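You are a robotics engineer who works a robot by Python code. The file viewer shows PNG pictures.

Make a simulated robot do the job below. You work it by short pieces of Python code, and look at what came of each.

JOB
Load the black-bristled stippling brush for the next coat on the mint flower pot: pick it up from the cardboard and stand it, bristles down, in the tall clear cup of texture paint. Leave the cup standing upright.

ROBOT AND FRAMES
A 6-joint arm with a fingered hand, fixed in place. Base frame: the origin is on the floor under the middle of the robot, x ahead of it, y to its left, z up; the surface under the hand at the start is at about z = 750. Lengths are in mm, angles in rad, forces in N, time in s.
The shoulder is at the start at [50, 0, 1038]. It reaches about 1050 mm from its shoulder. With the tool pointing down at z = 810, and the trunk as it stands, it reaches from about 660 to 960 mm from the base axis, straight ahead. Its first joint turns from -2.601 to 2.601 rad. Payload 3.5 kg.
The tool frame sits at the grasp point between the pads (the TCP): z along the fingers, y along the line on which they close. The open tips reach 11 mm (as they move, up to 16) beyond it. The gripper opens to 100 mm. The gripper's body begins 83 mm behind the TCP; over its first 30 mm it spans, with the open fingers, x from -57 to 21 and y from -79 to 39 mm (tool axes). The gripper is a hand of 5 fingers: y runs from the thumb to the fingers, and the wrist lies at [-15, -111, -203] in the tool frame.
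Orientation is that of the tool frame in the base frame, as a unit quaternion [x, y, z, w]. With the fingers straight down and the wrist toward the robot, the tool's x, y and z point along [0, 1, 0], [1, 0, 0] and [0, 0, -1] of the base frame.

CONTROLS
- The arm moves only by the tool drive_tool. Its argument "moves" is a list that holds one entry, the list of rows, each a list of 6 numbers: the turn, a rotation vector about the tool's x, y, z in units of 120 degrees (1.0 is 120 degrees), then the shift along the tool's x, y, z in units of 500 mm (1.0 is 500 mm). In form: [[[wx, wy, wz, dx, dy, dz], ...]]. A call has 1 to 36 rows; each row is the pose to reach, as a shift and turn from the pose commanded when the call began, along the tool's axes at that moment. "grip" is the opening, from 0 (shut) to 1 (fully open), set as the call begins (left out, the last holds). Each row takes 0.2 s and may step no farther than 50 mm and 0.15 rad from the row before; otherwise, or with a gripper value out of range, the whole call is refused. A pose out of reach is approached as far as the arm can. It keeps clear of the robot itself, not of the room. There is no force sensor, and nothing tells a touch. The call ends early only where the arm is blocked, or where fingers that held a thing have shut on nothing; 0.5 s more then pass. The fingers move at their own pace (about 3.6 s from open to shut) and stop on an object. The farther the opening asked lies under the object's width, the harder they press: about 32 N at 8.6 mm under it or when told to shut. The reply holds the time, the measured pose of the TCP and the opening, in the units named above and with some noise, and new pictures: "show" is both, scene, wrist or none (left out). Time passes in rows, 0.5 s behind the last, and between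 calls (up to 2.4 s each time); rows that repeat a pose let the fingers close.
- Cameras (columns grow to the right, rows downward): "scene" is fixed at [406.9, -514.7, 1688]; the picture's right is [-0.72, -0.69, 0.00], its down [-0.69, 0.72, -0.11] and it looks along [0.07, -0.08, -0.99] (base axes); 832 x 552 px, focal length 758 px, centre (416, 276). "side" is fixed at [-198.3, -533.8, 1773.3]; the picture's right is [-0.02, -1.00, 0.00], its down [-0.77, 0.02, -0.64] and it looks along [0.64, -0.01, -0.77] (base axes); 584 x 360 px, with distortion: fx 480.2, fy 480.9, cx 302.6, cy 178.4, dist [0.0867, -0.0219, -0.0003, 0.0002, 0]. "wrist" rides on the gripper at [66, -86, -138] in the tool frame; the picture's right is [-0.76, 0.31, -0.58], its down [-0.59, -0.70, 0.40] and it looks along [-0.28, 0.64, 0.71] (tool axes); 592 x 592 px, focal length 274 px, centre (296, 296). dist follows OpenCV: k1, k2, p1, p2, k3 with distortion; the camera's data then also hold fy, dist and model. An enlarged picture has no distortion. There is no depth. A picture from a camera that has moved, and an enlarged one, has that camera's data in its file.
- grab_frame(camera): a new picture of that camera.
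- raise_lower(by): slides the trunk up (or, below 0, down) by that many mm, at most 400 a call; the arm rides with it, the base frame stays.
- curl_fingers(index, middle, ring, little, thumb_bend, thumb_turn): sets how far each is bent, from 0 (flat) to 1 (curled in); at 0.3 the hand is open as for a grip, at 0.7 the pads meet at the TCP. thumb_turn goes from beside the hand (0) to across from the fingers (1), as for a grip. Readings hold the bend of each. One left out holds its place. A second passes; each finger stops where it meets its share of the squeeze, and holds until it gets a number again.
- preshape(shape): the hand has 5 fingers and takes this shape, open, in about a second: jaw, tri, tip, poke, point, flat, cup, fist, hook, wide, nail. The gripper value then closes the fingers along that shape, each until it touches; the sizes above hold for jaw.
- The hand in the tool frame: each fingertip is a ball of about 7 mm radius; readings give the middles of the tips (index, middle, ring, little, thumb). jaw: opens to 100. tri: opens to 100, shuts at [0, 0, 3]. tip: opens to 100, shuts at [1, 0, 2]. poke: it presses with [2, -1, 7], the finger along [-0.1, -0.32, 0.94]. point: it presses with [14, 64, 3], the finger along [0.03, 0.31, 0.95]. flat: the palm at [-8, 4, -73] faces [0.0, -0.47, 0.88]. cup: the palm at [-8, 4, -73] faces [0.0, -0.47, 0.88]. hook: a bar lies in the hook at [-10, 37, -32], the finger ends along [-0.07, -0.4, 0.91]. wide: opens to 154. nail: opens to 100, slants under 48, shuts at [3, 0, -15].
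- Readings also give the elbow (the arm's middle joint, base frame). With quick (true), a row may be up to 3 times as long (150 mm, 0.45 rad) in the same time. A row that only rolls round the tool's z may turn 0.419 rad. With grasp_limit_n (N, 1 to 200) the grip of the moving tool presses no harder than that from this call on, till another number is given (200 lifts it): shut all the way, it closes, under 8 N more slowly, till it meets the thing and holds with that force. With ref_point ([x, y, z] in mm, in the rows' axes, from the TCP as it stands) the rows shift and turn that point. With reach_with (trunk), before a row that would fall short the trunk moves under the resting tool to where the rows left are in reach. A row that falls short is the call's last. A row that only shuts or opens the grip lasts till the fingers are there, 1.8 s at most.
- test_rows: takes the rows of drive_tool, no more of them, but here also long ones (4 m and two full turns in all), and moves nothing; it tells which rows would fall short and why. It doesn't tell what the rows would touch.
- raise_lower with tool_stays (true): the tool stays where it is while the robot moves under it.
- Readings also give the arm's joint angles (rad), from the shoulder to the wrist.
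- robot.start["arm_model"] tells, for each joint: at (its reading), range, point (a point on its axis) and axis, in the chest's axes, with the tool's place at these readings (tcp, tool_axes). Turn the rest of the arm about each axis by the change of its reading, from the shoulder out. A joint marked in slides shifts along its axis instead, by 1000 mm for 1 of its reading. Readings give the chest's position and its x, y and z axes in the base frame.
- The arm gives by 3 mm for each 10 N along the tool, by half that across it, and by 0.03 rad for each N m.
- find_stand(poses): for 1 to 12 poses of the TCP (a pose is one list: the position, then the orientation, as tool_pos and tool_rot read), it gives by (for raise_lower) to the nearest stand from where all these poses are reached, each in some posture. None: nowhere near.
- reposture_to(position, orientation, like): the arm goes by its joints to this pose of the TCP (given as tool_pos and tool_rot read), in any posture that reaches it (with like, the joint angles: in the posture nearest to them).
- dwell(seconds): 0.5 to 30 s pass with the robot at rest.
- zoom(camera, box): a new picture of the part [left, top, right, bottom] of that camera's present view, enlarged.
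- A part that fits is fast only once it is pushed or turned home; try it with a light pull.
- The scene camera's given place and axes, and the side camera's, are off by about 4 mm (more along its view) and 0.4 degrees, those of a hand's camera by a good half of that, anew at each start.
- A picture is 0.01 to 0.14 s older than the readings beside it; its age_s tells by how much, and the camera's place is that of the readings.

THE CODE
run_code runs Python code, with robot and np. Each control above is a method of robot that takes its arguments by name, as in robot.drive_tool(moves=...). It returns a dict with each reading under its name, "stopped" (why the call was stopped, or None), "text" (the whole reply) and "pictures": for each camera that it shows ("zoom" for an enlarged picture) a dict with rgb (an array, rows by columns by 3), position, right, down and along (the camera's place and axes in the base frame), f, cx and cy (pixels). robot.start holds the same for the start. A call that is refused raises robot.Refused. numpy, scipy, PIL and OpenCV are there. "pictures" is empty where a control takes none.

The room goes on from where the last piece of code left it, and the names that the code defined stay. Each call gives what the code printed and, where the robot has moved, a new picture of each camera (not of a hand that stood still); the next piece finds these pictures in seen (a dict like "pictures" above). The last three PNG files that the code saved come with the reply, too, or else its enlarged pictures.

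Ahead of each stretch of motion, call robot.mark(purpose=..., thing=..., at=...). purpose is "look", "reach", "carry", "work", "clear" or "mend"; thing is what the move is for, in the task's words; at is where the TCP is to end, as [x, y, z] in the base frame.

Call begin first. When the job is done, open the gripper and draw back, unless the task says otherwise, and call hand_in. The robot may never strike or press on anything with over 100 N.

Request:
begin()

```text
The code runs in /workdir/runs/start0.
time_s: 0.0
tool_pos: [682.5, -289.7, 990.8]
tool_rot: [0.707, 0.707, -0.001, 0.001]
grip_width: 100.1
shape: jaw
bend: [0.3, 0.3, 0.3, 0.3, 0.3, 0.98]
fingertips: [[6.4, 55.3, -0.3], [-11.3, 57.2, 3.8], [-28.1, 57.2, -0.5], [-43.2, 52.9, -20.7], [0.1, -58.5, 3.3]]
joint angles: [0.531, 1.82, 0.0, 0.145, 0.325, -1.26, -0.541]
elbow: [489.8, -257.2, 1168.6]
trunk travel left (down, up): [-533.0, 177.0]
chest position: [-1.2, -0.8, 1038.0]
chest axes: [[1.0, 0.0002, 0.0007], [-0.0002, 1.0, 0.0], [-0.0007, 0.0, 1.0]]
at 0 s; pictures: scene, wrist, side
```

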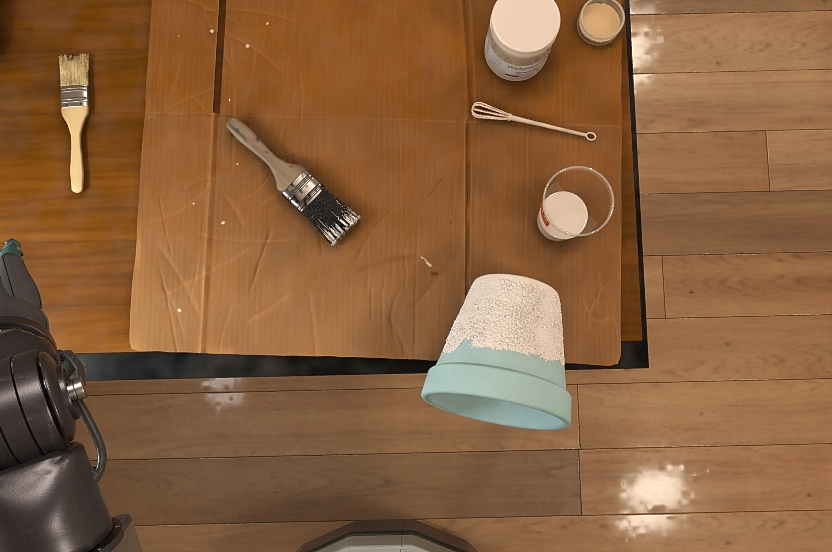

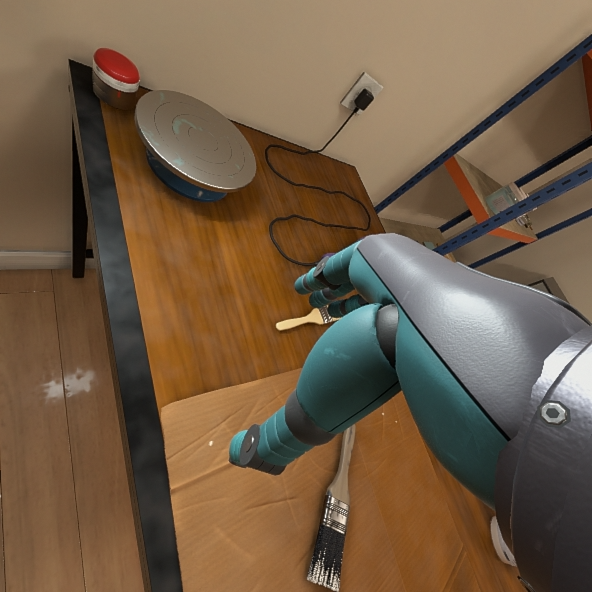

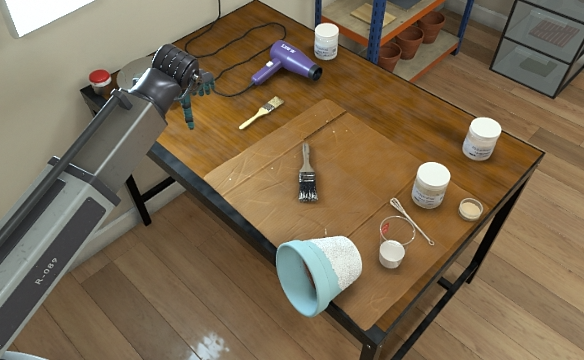

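```python
s=robot.start
print(s.keys())
print(s['arm_model'])
for k,p in s['pictures'].items():
    print(k,{a:b for a,b in p.items() if a!='rgb'})
z1=robot.zoom(camera='scene',box=[210,100,390,260])
z2=robot.zoom(camera='scene',box=[510,140,650,260])
z3=robot.zoom(camera='side',box=[270,130,350,215])
for z in (z1,z2,z3):
    p=z['pictures']['zoom'];print(p['rgb'].shape,{a:b for a,b in p.items() if a!='rgb'})
```

```text
dict_keys(['stopped', 'text', 'time_s', 'tool_pos', 'tool_rot', 'grip_width', 'shape', 'bend', 'fingertips', 'joint angles', 'elbow', 'trunk travel left (down, up)', 'chest position', 'chest axes', 'pictures', 'arm_model'])
{'at': [0.53006, 1.82125, 0.0, 0.14486, 0.32533, -1.26065, -0.54035], 'range': [[-2.56563, 2.56563], [0.66323, 2.40855], [0.0, 0.0], [0.0, 0.33161], [-2.86234, 2.86234], [-2.00713, 2.00713], [-3.00197, 3.00197]], 'point': [[50.6, 0.0, -129.7], [50.7, 0.0, 0.3], [351.7, -176.3, 89.3], [489.6, -257.1, 130.1], [489.6, -257.1, 130.1], [573.2, -306.1, 154.8], [612.3, -306.0, 102.8]], 'axis': [[-0.0007, 0.0, -1.0], [-0.5055, -0.8628, 0.0004], [0.0, 0.0, 0.0], [0.8361, -0.4898, 0.2472], [0.8361, -0.4898, 0.2472], [-0.4109, -0.8576, -0.3093], [0.6013, 0.0001, -0.799]], 'slides': [False, False, False, True, False, False, False], 'tcp': [684.3, -291.0, -48.2], 'tool_axes': [[-0.0002, 1.0, 0.0], [1.0, 0.0002, -0.0006], [-0.0006, 0.0, -1.0]]}
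scene {'position': array([ 406.9, -514.7, 1688. ]), 'right': array([-0.7219, -0.692 ,  0.    ]), 'down': array([-0.6879,  0.7177, -0.1078]), 'along': array([ 0.0746, -0.0778, -0.9942]), 'f': 758.3, 'cx': 416.0, 'cy': 276.0, 'age_s': 0.052}
wrist {'position': array([ 596.8, -224.7, 1129. ]), 'right': array([ 0.3077, -0.7568,  0.5768]), 'down': array([-0.7025, -0.5895, -0.3987]), 'along': array([ 0.6417, -0.2826, -0.713 ]), 'f': 274.2, 'cx': 296.0, 'cy': 296.0, 'age_s': 0.028}
side {'position': array([-198.3, -533.8, 1773.3]), 'right': array([-0.0232, -0.9997,  0.    ]), 'down': array([-0.7658,  0.0178, -0.6428]), 'along': array([ 0.6426, -0.0149, -0.766 ]), 'f': 480.2, 'cx': 302.6, 'cy': 178.4, 'fy': 480.9, 'dist': array([ 0.0867, -0.0219, -0.0003,  0.0002,  0.    ]), 'model': 'radial', 'age_s': 0.032}
(552, 832, 3) {'position': array([ 406.9, -514.7, 1688. ]), 'right': array([-0.7219, -0.692 ,  0.    ]), 'down': array([-0.6879,  0.7177, -0.1078]), 'along': array([ 0.0746, -0.0778, -0.9942]), 'f': 2616.1, 'cx': 816.2, 'cy': 607.2, 'age_s': 0.052}
(552, 832, 3) {'position': array([ 406.9, -514.7, 1688. ]), 'right': array([-0.7219, -0.692 ,  0.    ]), 'down': array([-0.6879,  0.7177, -0.1078]), 'along': array([ 0.0746, -0.0778, -0.9942]), 'f': 3488.2, 'cx': -338.4, 'cy': 625.6, 'age_s': 0.052}
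(359, 584, 3) {'position': array([-198.3, -533.8, 1773.3]), 'right': array([-0.0232, -0.9997,  0.    ]), 'down': array([-0.7658,  0.0178, -0.6428]), 'along': array([ 0.6426, -0.0149, -0.766 ]), 'f': 2035.1, 'cx': 260.6, 'cy': 204.5, 'age_s': 0.032}
at 0 s; pictures: 002_zoom.png, 003_zoom.png, 004_zoom.png
```

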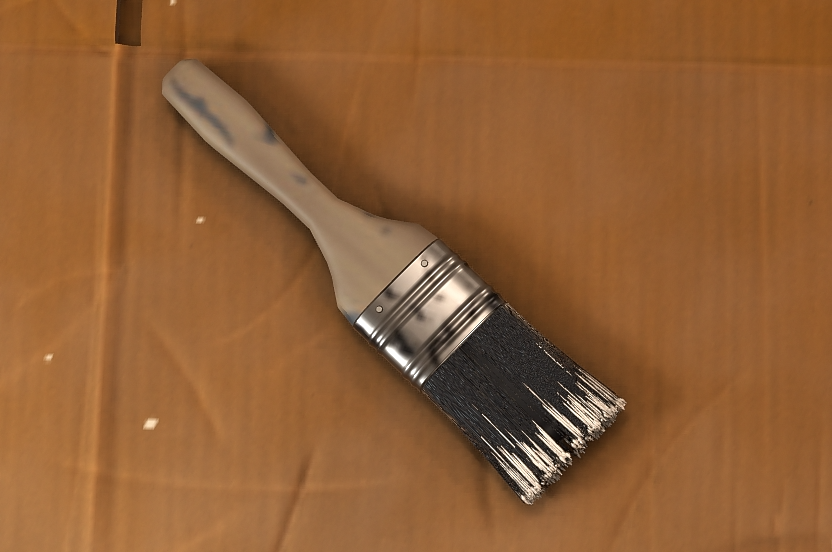

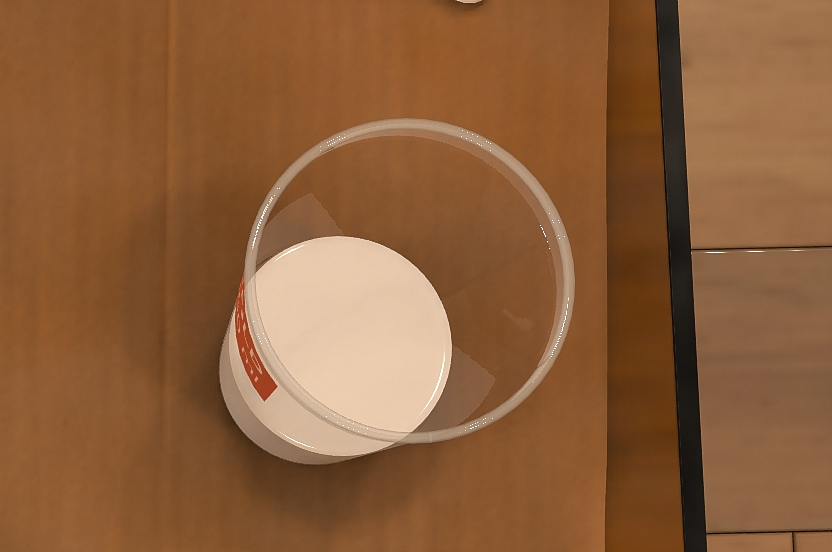

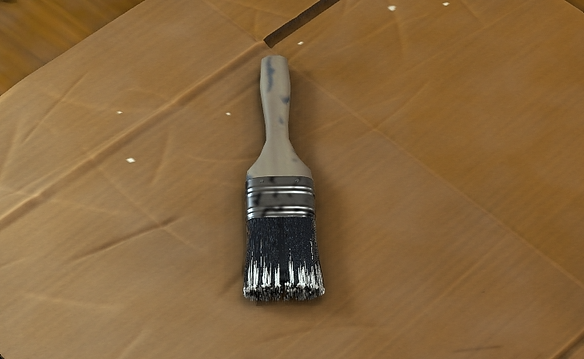

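```python
Z1=z1['pictures']['zoom'];Z2=z2['pictures']['zoom'];Z3=z3['pictures']['zoom']
Z4=robot.zoom(camera='side',box=[360,205,430,275])['pictures']['zoom']
Z5=robot.zoom(camera='wrist',box=[260,420,420,592])['pictures']['zoom']
Z6=robot.zoom(camera='side',box=[260,200,450,340])['pictures']['zoom']
for p in (Z4,Z5,Z6):
    print(p['rgb'].shape,{a:b for a,b in p.items() if a!='rgb'})
```

```text
(359, 584, 3) {'position': array([-198.3, -533.8, 1773.3]), 'right': array([-0.0232, -0.9997,  0.    ]), 'down': array([-0.7658,  0.0178, -0.6428]), 'along': array([ 0.6426, -0.0149, -0.766 ]), 'f': 2478.7, 'cx': -182.3, 'cy': -136.2, 'age_s': 0.032}
(592, 592, 3) {'position': array([ 596.8, -224.7, 1129. ]), 'right': array([ 0.3077, -0.7568,  0.5768]), 'down': array([-0.7025, -0.5895, -0.3987]), 'along': array([ 0.6417, -0.2826, -0.713 ]), 'f': 943.8, 'cx': 144.6, 'cy': -426.8, 'age_s': 0.028}
(359, 584, 3) {'position': array([-198.3, -533.8, 1773.3]), 'right': array([-0.0232, -0.9997,  0.    ]), 'down': array([-0.7658,  0.0178, -0.6428]), 'along': array([ 0.6426, -0.0149, -0.766 ]), 'f': 1246.6, 'cx': 157.4, 'cy': -55.7, 'age_s': 0.032}
at 0 s; pictures: 005_zoom.png, 006_zoom.png, 007_zoom.png
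```

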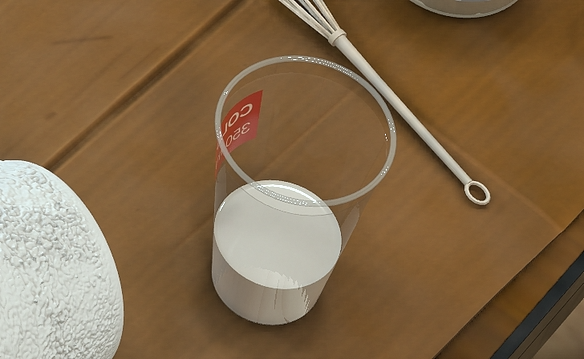

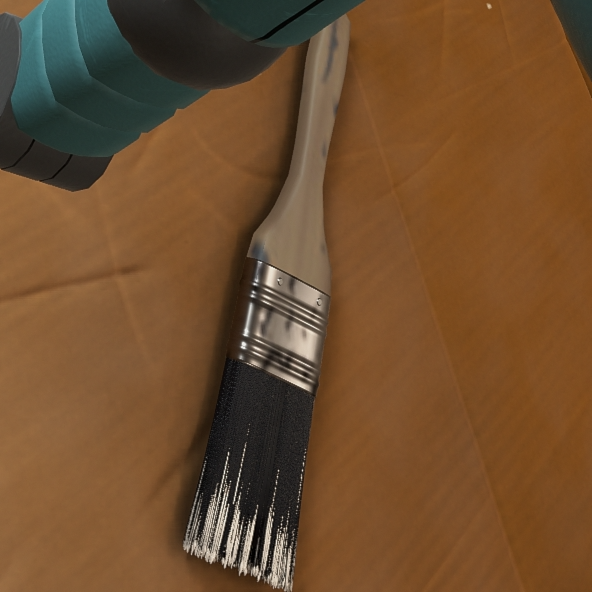

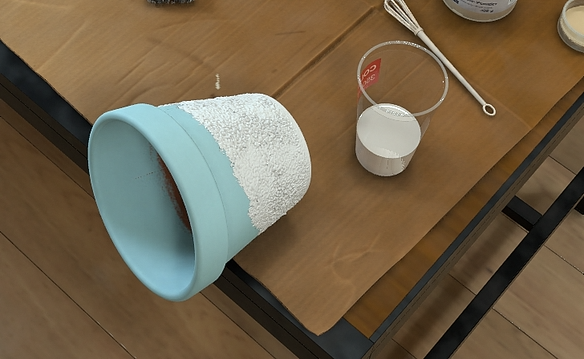

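```python
import cv2
from scipy.spatial.transform import Rotation as R
from scipy.optimize import least_squares
np.set_printoptions(precision=3,suppress=True)
def ray(p,u,v):
    if 'dist' in p and p['dist'] is not None:
        K=np.array([[p['f'],0,p['cx']],[0,p.get('fy',p['f']),p['cy']],[0,0,1]])
        x,y=cv2.undistortPoints(np.array([[[u,v]]],float),K,np.array(p['dist']))[0,0]
    else:
        x=(u-p['cx'])/p['f'];y=(v-p['cy'])/p['f']
    d=p['along']+x*p['right']+y*p['down']
    return np.array(p['position'],float),d/np.linalg.norm(d)
def onz(p,u,v,z):
    o,d=ray(p,u,v);return o+d*(z-o[2])/d[2]
def tri(*obs):
    A=np.zeros((3,3));b=np.zeros(3);rs=[ray(*o) for o in obs]
    for o,d in rs:
        M=np.eye(3)-np.outer(d,d);A+=M;b+=M@o
    X=np.linalg.solve(A,b)
    return X,[round(float(np.linalg.norm(np.cross(X-o,d))),1) for o,d in rs]
def proj(p,X):
    X=np.atleast_2d(X)-p['position']
    x=X@p['right']/(X@p['along']);y=X@p['down']/(X@p['along'])
    if 'dist' in p and p['dist'] is not None:
        k1,k2,p1,p2,k3=p['dist'];r2=x*x+y*y;c=1+k1*r2+k2*r2*r2
        x,y=x*c+2*p1*x*y+p2*(r2+2*x*x),y*c+p1*(r2+2*y*y)+2*p2*x*y
    return np.c_[p['cx']+p['f']*x,p['cy']+p.get('fy',p['f'])*y]
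S0=s['pictures']['scene'];W0=s['pictures']['wrist'];D0=s['pictures']['side']
print('spots',tri((Z1,151,424),(Z3,130.5,160)),tri((Z1,49,357),(Z3,120,112.5)),tri((Z1,200,219),(Z3,228,114)))
print('rivetL',tri((Z1,379,309),(Z5,280,282)),'rivetR',tri((Z1,424.5,263),(Z5,319.5,301)))
print('ferr top L',tri((Z1,355,322),(Z3,247,178),(Z5,259,260)))
print('ferr top R',tri((Z1,438,239),(Z3,311,177),(Z5,331,295)))
print('ferr bot L',tri((Z1,422,386),(Z3,248,218),(Z5,240,360)))
print('ferr bot R',tri((Z1,503,303),(Z3,314,217),(Z5,316,396)))
print('handle end',tri((Z1,176,72),(Z3,273,56)))
print('bristle L',tri((Z1,528,503),(Z3,245,296),(Z5,188,552)))
print('bristle R',tri((Z1,626,404),(Z3,325,292),(Z5,292,590)))
# cup rim circle fit
def circfit(obs,x0):
    def res(q):
        r=[]
        for p,pts in obs:
            for u,v in pts:
                X=onz(p,u,v,q[2]);r.append(np.hypot(X[0]-q[0],X[1]-q[1])-q[3])
        return r
    r=least_squares(res,x0);return r.x,np.round(r.fun,1)
print('rim outer',circfit([(Z2,[(410,118),(575,283),(420,443),(244,275),(528,167),(292,392)]),(Z4,[(300,56),(397,137),(310,206),(216,125)])],[350,-750,860,40]))
print('paint',circfit([(Z2,[(338,236),(452,348),(340,456)]),(Z4,[(275,180),(342,238),(280,289),(214,230)])],[350,-750,800,30]))
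print('bottom',circfit([(Z2,[(219,370),(315,464),(245,433)]),(Z4,[(270,325),(222,302),(308,312)])],[350,-750,750,30]))
```

```text
spots (array([ 696.539, -468.687,  755.074]), [0.7, 0.7]) (array([ 741.475, -460.469,  753.054]), [0.5, 0.5]) (array([ 738.1  , -534.203,  753.444]), [0.9, 0.9])
rivetL (array([ 662.304, -555.821,  761.007]), [2.9, 2.9]) rivetR (array([ 662.672, -579.267,  760.857]), [2.6, 2.6])
ferr top L (array([ 666.769, -544.62 ,  763.147]), [2.2, 4.0, 5.3])
ferr top R (array([ 667.193, -586.937,  762.939]), [2.2, 3.7, 4.5])
ferr bot L (array([ 632.849, -544.582,  763.488]), [2.3, 3.7, 5.2])
ferr bot R (array([ 633.066, -586.842,  763.354]), [1.9, 3.6, 4.9])
handle end (array([ 777.562, -565.964,  768.557]), [1.0, 1.0])
bristle L (array([ 575.627, -541.36 ,  758.394]), [2.4, 2.3, 4.5])
bristle R (array([ 575.946, -591.572,  760.121]), [1.7, 2.6, 3.9])
rim outer (array([ 397.018, -759.072,  879.444,   38.969]), array([ 0.1,  0. , -0.1,  0. ,  0.5, -0.1, -0.2, -0.6, -0. ,  0.2]))
paint (array([ 397.492, -759.146,  793.405,   29.191]), array([ 0.2,  0.5, -0.5, -0.2, -0.4, -0. ,  0.4]))
bottom (array([-230086.552,  249203.717,     754.145,  339992.198]), array([ 14.8, -10.5,  -2.4,  -4.4, -11.1,  13.7]))
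at 0 s; pictures: none, as the robot has not moved
```

```python
Z7=robot.zoom(camera='scene',box=[400,260,600,445])['pictures']['zoom']
Z8=robot.zoom(camera='scene',box=[215,108,315,200])['pictures']['zoom']
Z9=robot.zoom(camera='side',box=[110,30,240,140])['pictures']['zoom']
for p in (Z7,Z8,Z9):
    print(p['rgb'].shape,{a:b for a,b in p.items() if a in('f','cx','cy')})
```

```text
(552, 832, 3) {'f': 2262.6, 'cx': 165.4, 'cy': 47.7}
(552, 832, 3) {'f': 4549.8, 'cx': 1322.0, 'cy': 1008.0}
(359, 584, 3) {'f': 1583.5, 'cx': 707.5, 'cy': 483.9}
at 0 s; pictures: 008_zoom.png, 009_zoom.png, 010_zoom.png
```

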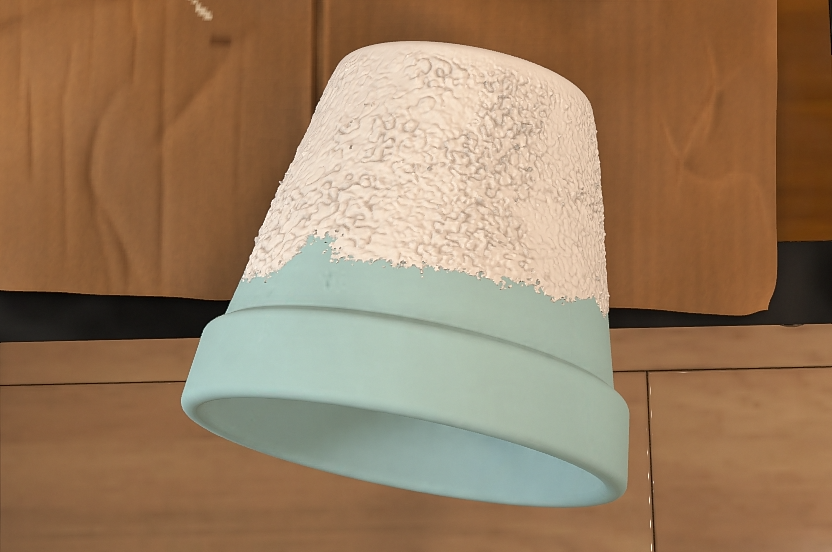

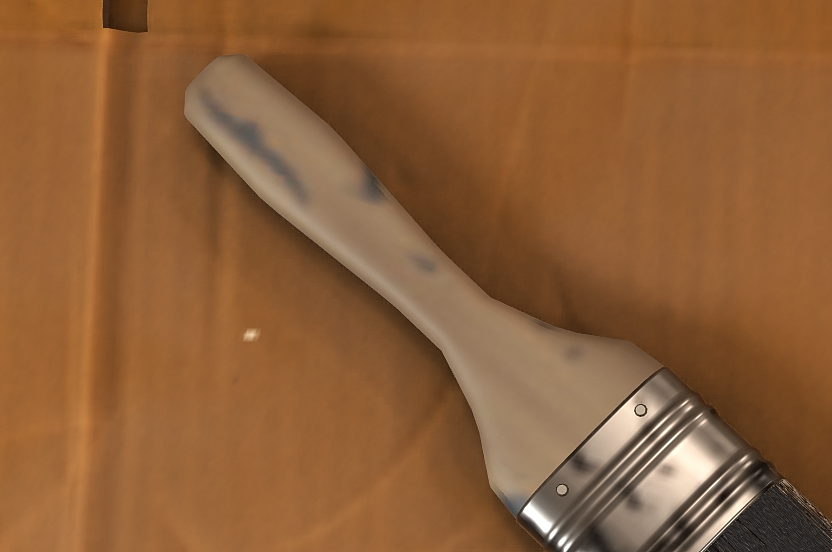

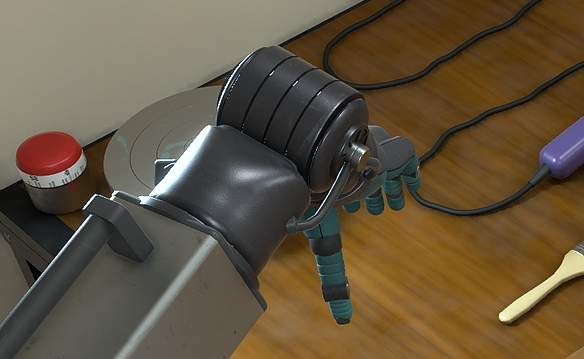

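```python
def circ3(c,az,el,r,n=720):
    a=np.array([np.cos(el)*np.cos(az),np.cos(el)*np.sin(az),np.sin(el)])
    u=np.cross(a,[0,0,1]);u/=np.linalg.norm(u);v=np.cross(a,u)
    t=np.linspace(0,2*np.pi,n)
    return c+r*(np.outer(np.cos(t),u)+np.outer(np.sin(t),v)),a
def dpoly(P,q):
    A=P[:-1];B=P[1:];d=B-A;t=np.clip(((q-A)*d).sum(1)/(d*d).sum(1),0,1)
    return np.linalg.norm(A+t[:,None]*d-q,axis=1).min()
rimobs=[(Z7,[(187,410),(260,393),(400,408),(540,448),(618,490),(560,503),(400,487),(260,450)]),(Z6,[(108,115),(90,160),(110,232),(150,285),(182,297),(198,260),(178,190),(140,133)])]
botobs=[(Z7,[(345,58),(410,41),(500,53),(560,78),(590,103)]),(Z6,[(262,94),(290,115),(308,150),(309,183)])]
def res(q):
    C,a=circ3(q[:3],q[3],q[4],q[5]);B,_=circ3(q[:3]-a*q[6],q[3],q[4],q[7]);r=[]
    for obs,X in((rimobs,C),(botobs,B)):
        for p,pts in obs:
            P=proj(p,X);r+=[dpoly(P,np.array(x)) for x in pts]
    return r
c0=tri((Z7,403,448),(Z6,144,206))[0];b0=tri((Z7,466,80),(Z6,282,142))[0];print(c0,b0)
d=c0-b0
r=least_squares(res,[*c0,np.arctan2(d[1],d[0]),np.arcsin(d[2]/np.linalg.norm(d)),70,np.linalg.norm(d),45],x_scale=[1,1,1,.01,.01,1,1,1])
pot=r.x;print(pot,np.round(r.fun,1))
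pa=circ3(pot[:3],pot[3],pot[4],1)[1];print('base',pot[:3]-pa*pot[6])
for n,(u,v) in dict(e1=(186,95),e2=(222,56),c1=(185,113),c2=(245,56),w1=(260,196),w2=(332,126),n1=(442,350),n2=(492,297),s1=(490,487),s2=(628,340),f1=(517,517),f2=(667,367)).items():
    print(n,onz(Z8,u,v,762))
print(tri((Z1,379,309),(Z3,262,180)),tri((Z1,424.5,263),(Z3,296.5,179.5)))
print(tri((Z1,355,322),(Z3,247,178)),tri((Z1,438,239),(Z3,311,177)))
print(tri((Z1,312,232),(Z3,266,140)),tri((Z1,338,199),(Z3,288.5,139)))
```

```text
[ 303.491 -534.349  835.537] [ 379.402 -657.219  806.56 ]
[ 303.66  -532.327  833.233    2.119    0.214   80.587  144.78    49.147] [0.3 0.1 3.  0.6 1.9 2.  1.1 0.7 1.3 0.6 0.4 1.7 1.2 1.  4.  3.7 0.8 1.1
 1.1 1.2 1.6 0.4 1.3 0.9 1.6]
base [ 377.449 -653.053  802.546]
e1 [ 780.973 -561.392  762.   ]
e2 [ 781.504 -572.518  762.   ]
c1 [ 778.37  -558.525  762.   ]
c2 [ 778.026 -575.851  762.   ]
w1 [ 754.399 -556.835  762.   ]
w2 [ 754.192 -577.831  762.   ]
n1 [ 703.747 -559.885  762.   ]
n2 [ 704.204 -575.069  762.   ]
s1 [ 676.047 -546.239  762.   ]
s2 [ 677.317 -588.164  762.   ]
f1 [ 667.541 -545.627  762.   ]
f2 [ 667.427 -589.698  762.   ]
(array([ 662.007, -555.171,  772.534]), [0.5, 0.5]) (array([ 662.072, -577.923,  772.418]), [0.9, 0.9])
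(array([ 665.273, -545.729,  771.008]), [0.7, 0.7]) (array([ 665.093, -587.531,  771.161]), [0.9, 0.9])
(array([ 700.362, -558.706,  768.468]), [0.5, 0.5]) (array([ 702.873, -573.806,  766.289]), [0.6, 0.6])
at 0 s; pictures: none, as the robot has not moved
```

```python
from PIL import Image
def zoomat(cam,u,v,half):
    W,H={'scene':(832,552),'side':(584,360),'wrist':(592,592)}[cam]
    hw=half*W/H
    l=int(np.clip(u-hw,0,W-2*hw));t=int(np.clip(v-half,0,H-2*half))
    return robot.zoom(camera=cam,box=[l,t,int(l+2*hw),int(t+2*half)])['pictures']['zoom']
def crop(p,uv,h=40,k=2):
    M=np.array([[k,0,-k*(uv[0]-h)],[0,k,-k*(uv[1]-h)]],float)
    return cv2.warpAffine(p['rgb'],M,(2*h*k,2*h*k),flags=cv2.INTER_CUBIC)
def spot(p,uv,h=35):
    u,v=int(uv[0]),int(uv[1]);l=max(u-h,0);t=max(v-h,0)
    a=p['rgb'][t:v+h,l:u+h,2].astype(float)
    if a.size<100:return None,0
    a=cv2.GaussianBlur(a,(0,0),0.8);bg=np.median(a);m=a.max()
    n,lab=cv2.connectedComponents((a>(bg+m)/2).astype(np.uint8))
    k=lab[np.unravel_index(a.argmax(),a.shape)];ys,xs=np.nonzero(lab==k)
    return np.array([xs.mean()+l+.5,ys.mean()+t+.5]),m-bg
spots=[onz(S0,u,v,754) for u,v in [(179,310),(223,223),(193,203),(237,163),(248,46),(211,31),(230,100)]]
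OBS=[];rows=[]
for cam,P,half in(('scene',S0,46),('side',D0,30),('wrist',W0,50)):
    row=[]
    for i,X in enumerate(spots):
        u,v=proj(P,X)[0];p=zoomat(cam,u,v,half);uv=proj(p,X)[0];c,con=spot(p,uv)
        im=crop(p,uv,40,2).copy()
        if c is not None:
            cv2.circle(im,tuple(int(x) for x in (c-uv+40)*2),14,(0,255,0),1)
            OBS.append((cam,i,p,c));print(cam,i,c-uv,round(con))
        row.append(im)
    rows.append(np.hstack(row))
Image.fromarray(np.vstack(rows)).save('spots.png')
```

```text
scene 0 [2.118 1.913] 114
scene 1 [ 0.566 -1.152] 124
scene 2 [3.841 3.226] 108
scene 3 [2.471 4.747] 109
scene 4 [-2.81  -0.387] 116
scene 5 [5.482 0.516] 122
scene 6 [-3.111  0.119] 114
side 0 [-3.436  0.471] 132
side 1 [-2.502 -0.605] 141
side 2 [-3.347  1.75 ] 85
side 3 [-3.381  1.525] 93
side 4 [-3.262  0.187] 132
side 5 [-0.891  2.087] 134
side 6 [-3.461 -0.374] 108
wrist 0 [-32.884   6.174] 108
wrist 1 [-22.743   0.82 ] 12
wrist 2 [-19.799 -23.861] 24
wrist 3 [-28.278  15.398] 27
wrist 4 [-28.008   2.383] 106
wrist 5 [-31.723   1.576] 4
wrist 6 [-7.699 19.413] 18
at 0 s; pictures: spots.png
```

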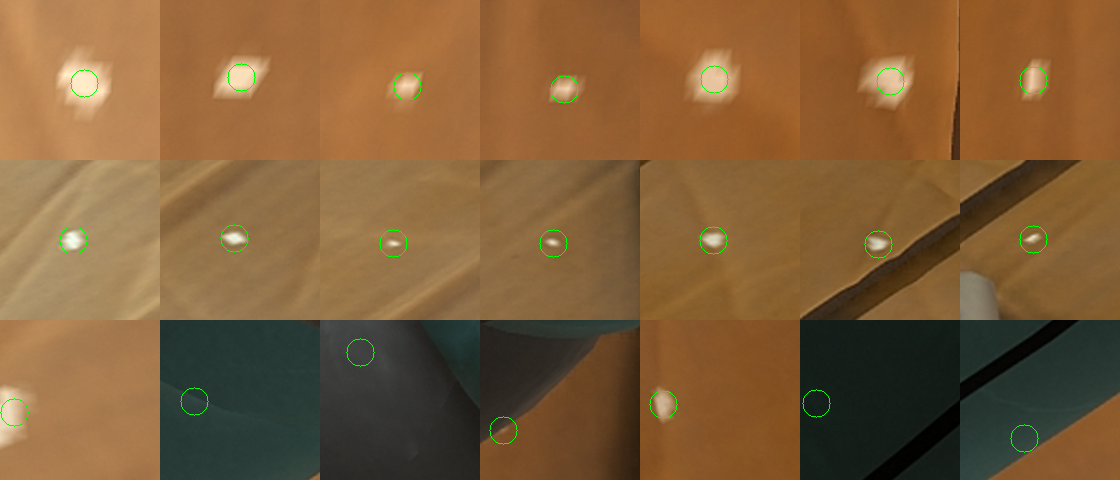

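```python
OBS=[o for o in OBS if o[0]!='wrist' or o[1] in(0,4)]
from scipy.spatial.transform import Slerp
AM=s['arm_model']
def fk(q,chest=np.array(s['chest position'])):
    T=np.eye(4);pts=[]
    for i in range(7):
        a=np.array(AM['axis'][i]);p=np.array(AM['point'][i]);d=q[i]-AM['at'][i];M=np.eye(4)
        if AM['slides'][i]:M[:3,3]=a*d*1000
        elif np.linalg.norm(a)>0:
            M[:3,:3]=R.from_rotvec(a*d).as_matrix();M[:3,3]=p-M[:3,:3]@p
        T=T@M;pts.append(T[:3,:3]@p+T[:3,3]+chest)
    return T[:3,:3]@np.array(AM['tcp'])+T[:3,3]+chest,R.from_matrix(T[:3,:3]@np.array(AM['tool_axes']).T),pts
def ik(P,Rr,q0):
    idx=[0,1,3,4,5,6]
    def f(x):
        q=np.zeros(7);q[idx]=x;p,r,_=fk(q);return np.r_[p-P,200*(r*Rr.inv()).as_rotvec()]
    x=least_squares(f,np.array(q0)[idx]).x;q=np.zeros(7);q[idx]=x;return q
Rdown=R.from_matrix(np.array([[1,0,0],[0,-1,0],[0,0,-1]]).T)
def Rot(pitch,yaw=0):  # pitch>0 : fingers swing toward +x
    return R.from_euler('z',yaw,degrees=True)*R.from_euler('y',-pitch,degrees=True)*Rdown
cmdP=np.array(s['tool_pos']);cmdR=R.from_quat(s['tool_rot'])
def torows(poses):
    return [[*((cmdR.inv()*r).as_rotvec()/np.radians(120)),*(cmdR.inv().apply(p-cmdP)/500)] for p,r in poses]
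def fl(rows):return [[[float(x) for x in r] for r in rows]]
def ease(t):return t*t*(3-2*t)
q0=s['joint angles']
for x,pt in((732,0),(738,3),(742,4),(745,5)):
    print(x,pt,ik(np.array([x,-567,769]),Rot(pt),q0),ik(np.array([x,-567,820]),Rot(pt),q0))
qg=ik(np.array([740,-567,769]),Rot(4),q0)
for yaw in(0,10,20,30):
    q=qg
    print('yaw',yaw)
    for t in np.linspace(0,1,7):
        q=ik(np.array([740,-567,800])*(1-t)+t*np.array([397,-759,1080]),Rot(4+90*t,yaw*t),q);print(q)
    q=ik(np.array([397,-759,920]),Rot(94,yaw),q);print(q,fk(q)[2][5])
print(robot.test_rows(moves=fl(torows([(np.array([740,-567,820]),Rot(4)),(np.array([740,-567,769]),Rot(4))])))['text'])
```

```text
732 0 [ 0.598  1.489  0.     0.33  -0.574 -1.156  1.12 ] [ 0.598  1.552  0.     0.328 -0.56  -1.209  1.083]
738 3 [ 0.601  1.488  0.     0.327 -0.554 -1.115  1.141] [ 0.602  1.551  0.     0.324 -0.539 -1.169  1.105]
742 4 [ 0.601  1.487  0.     0.327 -0.548 -1.102  1.149] [ 0.601  1.55   0.     0.325 -0.532 -1.156  1.113]
745 5 [ 0.602  1.487  0.     0.327 -0.541 -1.088  1.157] [ 0.602  1.55   0.     0.324 -0.526 -1.143  1.121]
yaw 0
[ 0.603  1.525  0.     0.324 -0.537 -1.134  1.126]
[ 0.722  1.565  0.     0.257 -0.356 -0.93   1.081]
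[ 0.856  1.593  0.     0.207 -0.083 -0.749  0.954]
[ 0.997  1.607  0.     0.176  0.314 -0.621  0.718]
[ 1.133  1.608  0.     0.164  0.804 -0.581  0.41 ]
[ 1.253  1.6    0.     0.168  1.265 -0.623  0.152]
[ 1.349  1.59   0.     0.183  1.635 -0.702  0.006]
[ 1.349  1.352  0.     0.199  1.9   -0.749 -0.347] [ 195.602 -647.789  890.809]
yaw 10
[ 0.603  1.525  0.     0.324 -0.537 -1.134  1.126]
[ 0.727  1.565  0.     0.256 -0.332 -0.919  1.041]
[ 0.87   1.593  0.     0.209 -0.004 -0.745  0.848]
[ 1.021  1.607  0.     0.184  0.456 -0.662  0.546]
[ 1.164  1.607  0.     0.18   0.938 -0.693  0.25 ]
[ 1.287  1.599  0.     0.193  1.328 -0.796  0.076]
[ 1.383  1.589  0.     0.216  1.628 -0.911  0.022]
[ 1.383  1.362  0.     0.231  1.798 -0.943 -0.259] [ 179.346 -684.458  890.813]
yaw 20
[ 0.603  1.525  0.     0.324 -0.537 -1.134  1.126]
[ 0.733  1.565  0.     0.255 -0.307 -0.908  0.999]
[ 0.884  1.593  0.     0.211  0.075 -0.748  0.742]
[ 1.043  1.606  0.     0.193  0.576 -0.716  0.397]
[ 1.19   1.606  0.     0.199  1.029 -0.811  0.133]
[ 1.312  1.598  0.     0.221  1.365 -0.962  0.025]
[ 1.406  1.588  0.     0.253  1.625 -1.108  0.033]
[ 1.406  1.372  0.     0.267  1.73  -1.131 -0.205] [ 169.707 -723.39   890.816]
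yaw 30
[ 0.603  1.525  0.     0.324 -0.537 -1.134  1.126]
[ 0.738  1.565  0.     0.255 -0.281 -0.898  0.957]
[ 0.897  1.593  0.     0.214  0.153 -0.756  0.638]
[ 1.062  1.606  0.     0.204  0.674 -0.778  0.268]
[ 1.211  1.605  0.     0.219  1.091 -0.931  0.044]
[ 1.33   1.597  0.     0.252  1.389 -1.122 -0.013]
[ 1.418  1.587  0.     0.292  1.625 -1.294  0.043]
[ 1.418  1.382  0.     0.305  1.681 -1.311 -0.169] [ 166.976 -763.403  890.818]
every row is in reach
fingertips at the last pose, as now bent (base frame): [[747.0, -623.0, 768.0], [730.0, -625.0, 763.0], [713.0, -625.0, 766.0], [697.0, -621.0, 785.0], [741.0, -510.0, 765.0]]
at 0 s; pictures: scene, wrist, side
```

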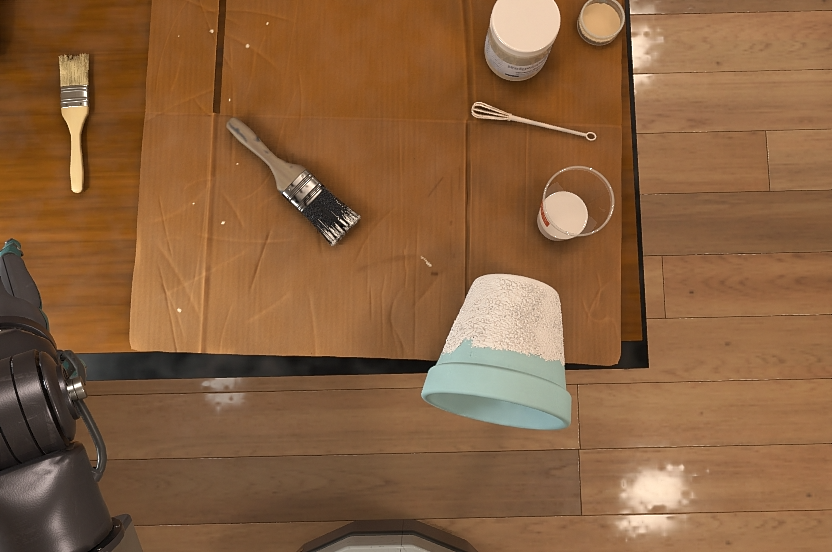

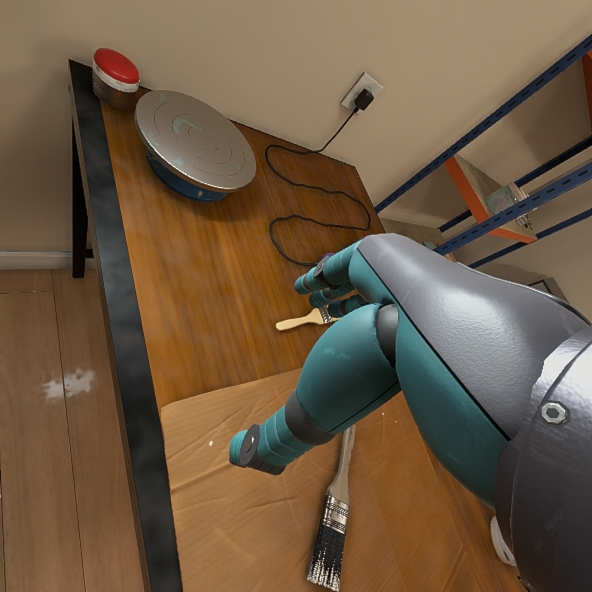

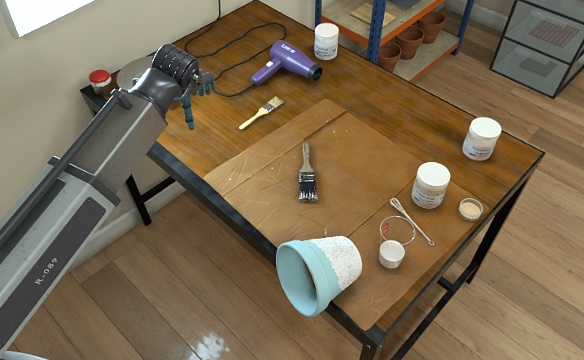

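```python
def bez(C,t):
    C=[np.array(c,float) for c in C]
    while len(C)>1:C=[a*(1-t)+b*t for a,b in zip(C[:-1],C[1:])]
    return C[0]
def check(poses):
    pp=[(cmdP,cmdR)]+poses
    return max(np.linalg.norm(a[0]-b[0]) for a,b in zip(pp[:-1],pp[1:])),max((a[1].inv()*b[1]).magnitude() for a,b in zip(pp[:-1],pp[1:]))
def go(poses,**k):
    global cmdP,cmdR,last
    last=robot.drive_tool(moves=fl(torows(poses)),**k)
    cmdP,cmdR=np.array(poses[-1][0],float),poses[-1][1]
    print(last['text']);print('err',np.array(last['tool_pos'])-cmdP,np.degrees((R.from_quat(last['tool_rot'])*cmdR.inv()).as_rotvec()))
    return last
Pg=np.array([740,-567,815.]);sl=Slerp([0,1],R.concatenate([cmdR,Rot(4)]))
N=20
poses=[(bez([cmdP,[722,-560,915],Pg],ease(t)),sl(ease(t))) for t in np.arange(1,N+1)/N]
q=q0;qs=[]
for p,r in poses:q=ik(p,r,q);qs.append(q)
print(check(poses),np.array(qs)[:,3])
t=robot.test_rows(moves=fl(torows(poses)));print(t['text'])
if 'every row is in reach' in t['text'] and np.array(qs)[:,3].max()<0.33:
    robot.mark(purpose='reach',thing='black-bristled stippling brush',at=[740,-567,769])
    r1=go(poses,grip=0.45)
```

```text
(np.float64(29.343182081376167), 0.11751559348629778) [0.144 0.148 0.154 0.163 0.172 0.184 0.196 0.21  0.223 0.237 0.251 0.264
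 0.276 0.287 0.298 0.306 0.313 0.319 0.322 0.323]
every row is in reach
fingertips at the last pose, as now bent (base frame): [[747.0, -623.0, 814.0], [730.0, -625.0, 809.0], [713.0, -625.0, 812.0], [697.0, -621.0, 831.0], [741.0, -510.0, 811.0]]
time_s: 4.4
tool_pos: [741.0, -568.6, 814.5]
tool_rot: [0.999, 0.0, 0.036, 0.001]
grip_width: 44.6
shape: jaw
bend: [0.52, 0.52, 0.52, 0.53, 0.52, 1.0]
fingertips: [[6.3, 28.9, 3.7], [-10.7, 29.9, 3.8], [-26.7, 30.1, 1.4], [-42.8, 32.1, -12.2], [-0.6, -30.0, 3.5]]
joint angles: [0.604, 1.543, 0.0, 0.325, -0.536, -1.148, 1.119]
elbow: [629.3, -398.5, 1016.4]
joints allow a turn about the tool's z of: [0.0, -1.571]
trunk travel left (down, up): [-533.0, 177.0]
chest position: [-0.9, -1.2, 1038.0]
chest axes: [[1.0, 0.0, 0.0004], [0.0, 1.0, 0.0004], [-0.0004, -0.0004, 1.0]]
err [ 1.  -1.6 -0.5] [-0.115 -0.128 -0.004]
at 4 s; pictures: scene, wrist, side
```

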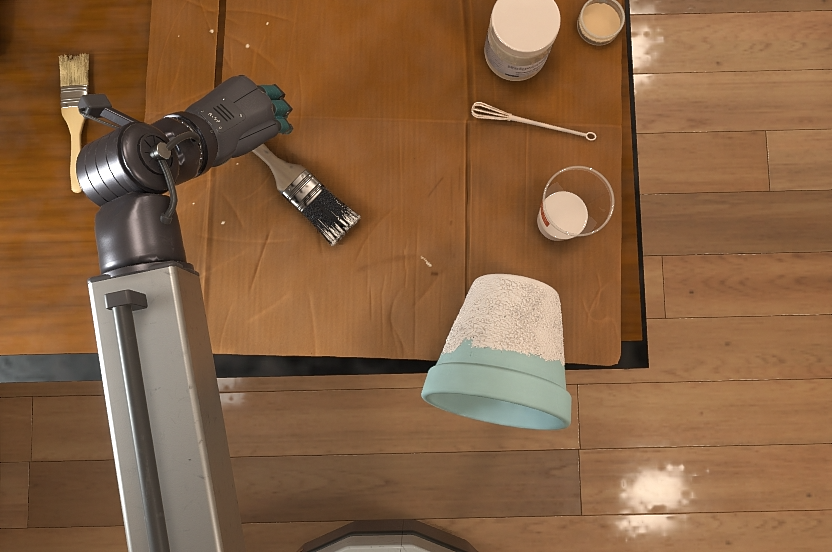

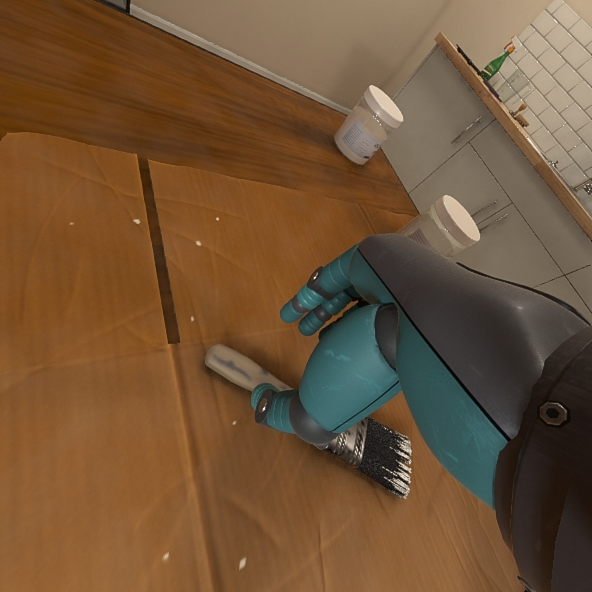

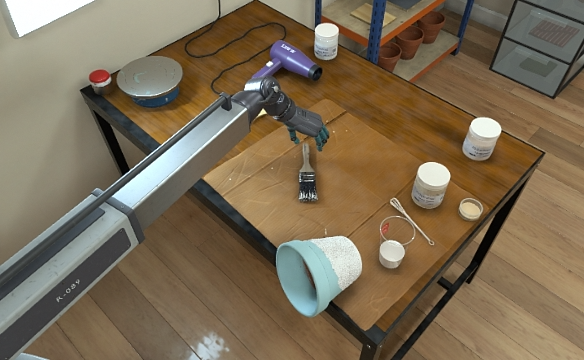

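```python
W1=seen['wrist']
for i,(u,v) in {1:(242,563),2:(166,557),3:(234,423),4:(198,243),5:(136,221),6:(192,319)}.items():
    p=zoomat('wrist',u,v,50);o,d=ray(W1,u,v);uv=proj(p,o+250*d)[0];c,con=spot(p,uv,50)
    OBS.append(('wrist',i,p,c));print(i,c-uv,round(con),onz(p,*c,754),spots[i],p['position'])
OBS+=[('scene',7,Z8,np.array([562,490.])),('scene',8,Z8,np.array([641,410.])),('wrist',7,Z5,np.array([280,282.])),('wrist',8,Z5,np.array([319.5,301.]))]
def adj(p,e):
    B=np.array([p['right'],p['down'],p['along']]).T
    B2=B@R.from_rotvec(e[3:]).as_matrix();q=dict(p);q['position']=p['position']+B@e[:3]
    q['right'],q['down'],q['along']=B2.T;return q
CI={'scene':0,'side':1,'wrist':2}
def bundle(OBS,X0,extra=None):
    n=len(X0)
    sig=np.array([[3,3,5,.005,.005,.005]]*2+[[1.7,1.7,2.7,.003,.003,.003]])
    def f(x):
        E=x[:18].reshape(3,6)*sig;X=x[18:18+3*n].reshape(n,3);r=list(x[:18])
        for cam,i,p,c in OBS:
            o,d=ray(adj(p,E[CI[cam]]),*c);r+=list(np.cross(X[i]-o,d)/(0.7 if cam=='wrist' else 0.3))
        r+=list((X[:7,2]-x[-1])/0.2)
        if extra:r+=extra(E)
        return np.array(r)
    r=least_squares(f,np.r_[np.zeros(18),np.ravel(X0),754])
    cov=np.linalg.inv(r.jac.T@r.jac);sd=np.sqrt(np.diag(cov))
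    print('cost',r.cost,'z',r.x[-1],sd[-1]);print(r.x[:18].reshape(3,6))
    print(np.c_[r.x[18:-1].reshape(n,3),sd[18:-1].reshape(n,3)])
    return r.x[:18].reshape(3,6)*sig,r.x[18:-1].reshape(n,3),r.x[-1]
E,XS,zc=bundle(OBS,spots+[[662,-555,772],[662,-578,772]])
for n,(u,v) in dict(e1=(186,95),e2=(222,56),w1=(260,196),w2=(332,126),n1=(442,350),n2=(492,297),f1=(517,517),f2=(667,367)).items():
    print(n,onz(adj(Z8,E[0]),u,v,zc+9))
Za=robot.zoom(camera='wrist',box=[190,280,350,440])['pictures']['zoom']
Zb=robot.zoom(camera='side',box=[275,105,345,175])['pictures']['zoom']
Zc=robot.zoom(camera='wrist',box=[305,395,425,515])['pictures']['zoom']
tips=np.array(r1['tool_pos'])+R.from_quat(r1['tool_rot']).apply(r1['fingertips'])
print(tips);print(proj(Za,tips),proj(adj(Za,E[2]),tips));print(proj(Zb,tips),proj(adj(Zb,E[1]),tips))
```

```text
1 [3.546 2.157] 94 [ 697.966 -466.598  754.   ] [ 696.96  -469.108  754.   ] [ 797.8 -483.3  956.7]
2 [ 1.961 -3.99 ] 99 [ 741.808 -458.518  754.   ] [ 742.136 -460.956  754.   ] [ 797.8 -483.3  956.7]
3 [2.017 0.015] 96 [ 737.663 -530.919  754.   ] [ 738.736 -535.135  754.   ] [ 797.8 -483.3  956.7]
4 [3.286 1.939] 103 [ 836.109 -646.291  754.   ] [ 837.406 -652.807  754.   ] [ 797.8 -483.3  956.7]
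5 [6.486 2.042] 120 [ 882.248 -629.084  754.   ] [ 885.903 -634.064  754.   ] [ 797.8 -483.3  956.7]
6 [ 1.94  -0.879] 113 [ 802.361 -581.6    754.   ] [ 803.301 -586.63   754.   ] [ 797.8 -483.3  956.7]
cost 4.235605622264232 z 750.9098936000423 2.4122019563717294
[[ 0.006  0.295  0.46  -0.655 -0.014  0.098]
 [-0.073  0.449  0.127 -0.358 -0.118 -0.292]
 [ 0.575  0.04  -0.13  -0.019  1.273 -0.791]]
[[ 655.896 -352.497  750.911    0.742    0.687    2.42 ]
 [ 694.651 -466.744  750.953    0.686    0.621    2.411]
 [ 738.624 -458.293  750.868    0.763    0.653    2.417]
 [ 735.126 -532.231  750.948    0.758    0.703    2.414]
 [ 835.057 -649.776  750.864    1.089    1.01     2.421]
 [ 882.015 -632.127  750.891    1.203    1.03     2.422]
 [ 801.046 -583.605  750.933    0.939    0.847    2.419]
 [ 659.816 -553.141  767.754    0.797    0.765    2.781]
 [ 659.998 -576.293  767.608    0.803    0.818    2.786]]
e1 [ 777.994 -558.797  759.91 ]
e2 [ 778.508 -569.906  759.91 ]
w1 [ 751.484 -554.236  759.91 ]
w2 [ 751.247 -575.203  759.91 ]
n1 [ 700.925 -557.263  759.91 ]
n2 [ 701.362 -572.428  759.91 ]
f1 [ 664.799 -543.007  759.91 ]
f2 [ 664.633 -587.025  759.91 ]
[[ 747.548 -597.507  811.321]
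 [ 730.599 -598.508  809.999]
 [ 714.468 -598.705  811.242]
 [ 697.431 -600.679  823.652]
 [ 740.656 -538.607  810.906]]
[[386.732 121.051]
 [454.537 167.382]
 [522.491 207.959]
 [631.985 224.548]
 [302.737 432.404]] [[377.541 120.496]
 [445.251 166.893]
 [513.019 207.52 ]
 [622.03  224.251]
 [291.773 430.962]]
[[330.604 179.841]
 [333.756 203.984]
 [335.505 224.099]
 [341.282 231.265]
 [222.446 191.283]] [[332.816 172.912]
 [335.936 197.059]
 [337.66  217.17 ]
 [343.436 224.309]
 [224.574 184.201]]
at 4 s; pictures: 043_zoom.png, 044_zoom.png, 045_zoom.png
```

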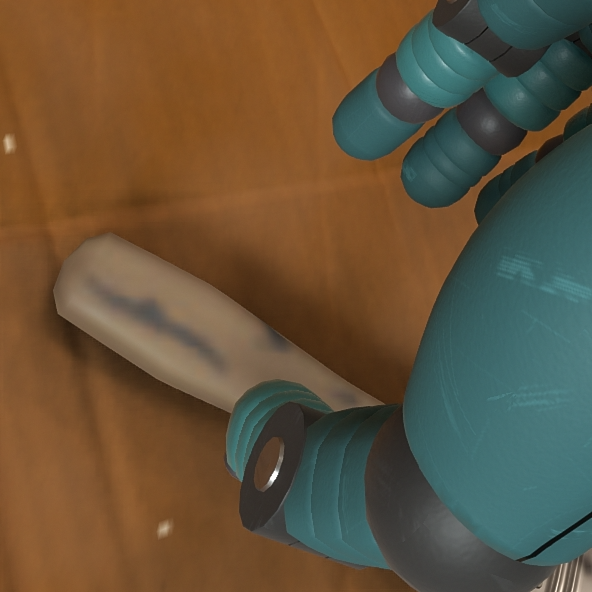

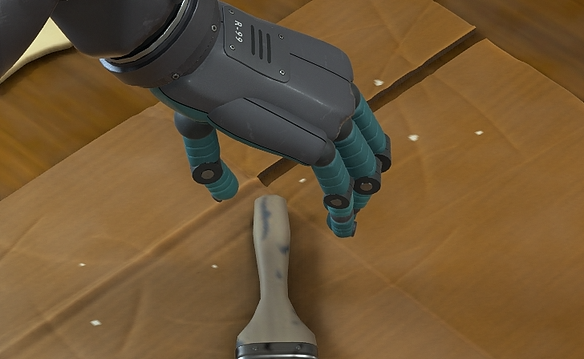

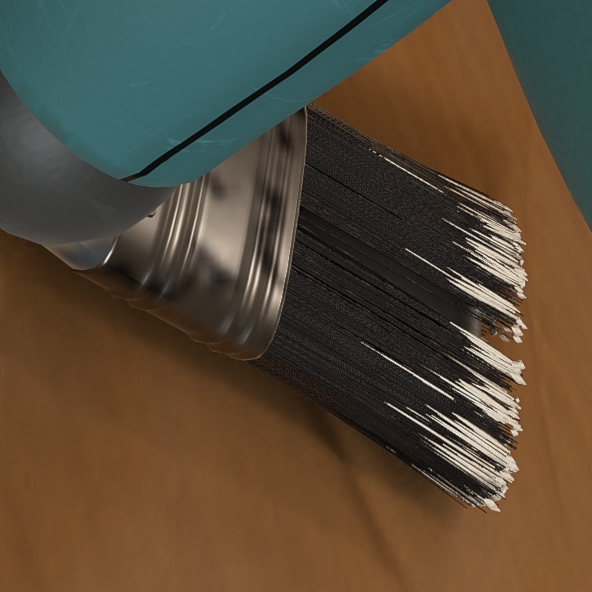

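```python
FT=[('wrist',Za,(366,126),tips[0]),('wrist',Za,(435,174),tips[1]),('side',Zb,(226,188),tips[4]),('side',Zb,(339,223),tips[2])]
def extra(E):
    r=[]
    for cam,p,c,X in FT:
        o,d=ray(adj(p,E[CI[cam]]),*c);r+=list(np.cross(X-o,d)/(0.8 if cam=='wrist' else 1.2))
    return r
E,XS,zc=bundle(OBS,XS,extra)
for n,(u,v) in dict(e1=(186,95),e2=(222,56),w1=(260,196),w2=(332,126),n1=(442,350),n2=(492,297),f1=(517,517),f2=(667,367)).items():
    print(n,onz(adj(Z8,E[0]),u,v,zc+9))
print('mark on top',tri((adj(Z8,E[0]),252,128),(adj(Za,E[2]),151,305)))
print('mark end',tri((adj(Z8,E[0]),303,197),(adj(Za,E[2]),222,362)))
print('mark start',tri((adj(Z8,E[0]),205,95),(adj(Za,E[2]),92,282)))
print('bristle tips',onz(adj(Z1,E[0]),528,503,zc+8),onz(adj(Z1,E[0]),626,404,zc+8),onz(adj(Zc,E[2]),497,512,zc+8),onz(adj(Zc,E[2]),482,325,zc+12))
print('rim outer',circfit([(adj(Z2,E[0]),[(410,118),(575,283),(420,443),(244,275),(528,167),(292,392)]),(adj(Z4,E[1]),[(300,56),(397,137),(310,206),(216,125)])],[350,-750,860,40]))
```

```text
cost 6.278109091817695 z 754.737433021623 0.9401228381894333
[[-0.014  0.296  0.187 -0.563 -0.134  0.064]
 [-0.147  0.192  0.238 -0.112 -0.145 -0.267]
 [ 1.623 -0.603 -1.011  0.122  1.383 -0.9  ]]
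[[ 655.871 -352.609  754.734    0.647    0.624    0.96 ]
 [ 694.572 -466.587  754.774    0.513    0.499    0.948]
 [ 738.455 -458.15   754.695    0.545    0.523    0.954]
 [ 734.972 -531.903  754.773    0.51     0.507    0.951]
 [ 834.727 -649.155  754.699    0.722    0.697    0.953]
 [ 881.589 -631.542  754.725    0.81     0.73     0.957]
 [ 800.765 -583.142  754.763    0.614    0.591    0.955]
 [ 659.801 -552.777  771.59     0.644    0.601    1.641]
 [ 659.98  -575.869  771.475    0.648    0.633    1.643]]
e1 [ 777.741 -558.397  763.737]
e2 [ 778.256 -569.48   763.737]
w1 [ 751.285 -553.853  763.737]
w2 [ 751.054 -574.769  763.737]
n1 [ 700.837 -556.882  763.737]
n2 [ 701.276 -572.01   763.737]
f1 [ 664.788 -542.668  763.737]
f2 [ 664.633 -586.578  763.737]
mark on top (array([ 760.437, -562.662,  769.931]), [0.1, 0.1])
mark end (array([ 742.456, -559.773,  770.134]), [0.2, 0.2])
mark start (array([ 772.609, -560.868,  769.471]), [0.0, 0.0])
bristle tips [ 574.478 -539.967  762.737] [ 574.196 -589.822  762.737] [ 569.524 -540.671  762.737] [ 579.808 -566.514  766.737]
rim outer (array([ 395.419, -756.245,  880.391,   38.833]), array([-0.4, -0.3,  0.4,  0.3, -0. ,  0.4,  0. ,  0.6, -0.2, -0.9]))
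at 4 s; pictures: none, as the robot has not moved
```

```python
Pg=np.array([738,-563.0,767.8]);P0=cmdP.copy()
poses=[(P0+(Pg-P0)*ease(t),Rot(4)) for t in np.arange(1,8)/7]
r2=go(poses)
print(np.array(r2['tool_pos'])+R.from_quat(r2['tool_rot']).apply(r2['fingertips']))
Za2=robot.zoom(camera='wrist',box=[190,270,350,430])['pictures']['zoom']
Zb2=robot.zoom(camera='side',box=[275,120,345,190])['pictures']['zoom']
```

```text
time_s: 6.1
tool_pos: [739.6, -563.2, 766.5]
tool_rot: [0.999, 0.0, 0.036, 0.0]
grip_width: 44.6
shape: jaw
bend: [0.52, 0.52, 0.52, 0.53, 0.52, 1.0]
fingertips: [[6.3, 28.9, 3.7], [-10.7, 29.9, 3.8], [-26.7, 30.1, 1.4], [-42.8, 32.1, -12.2], [-0.6, -30.0, 3.5]]
joint angles: [0.6, 1.484, 0.0, 0.323, -0.55, -1.1, 1.154]
elbow: [628.9, -392.4, 976.3]
joints allow a turn about the tool's z of: [0.0, -1.571]
trunk travel left (down, up): [-533.0, 177.0]
chest position: [-0.9, -1.2, 1038.0]
chest axes: [[1.0, 0.0, 0.0004], [0.0, 1.0, 0.0004], [-0.0004, -0.0004, 1.0]]
err [ 1.6 -0.2 -1.3] [ 0.    -0.128  0.   ]
[[ 746.15  -592.1    763.263]
 [ 729.201 -593.1    761.94 ]
 [ 713.07  -593.3    763.182]
 [ 696.033 -595.3    775.588]
 [ 739.253 -533.2    762.966]]
at 6 s; pictures: scene, wrist, side, 047_zoom.png, 048_zoom.png
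```

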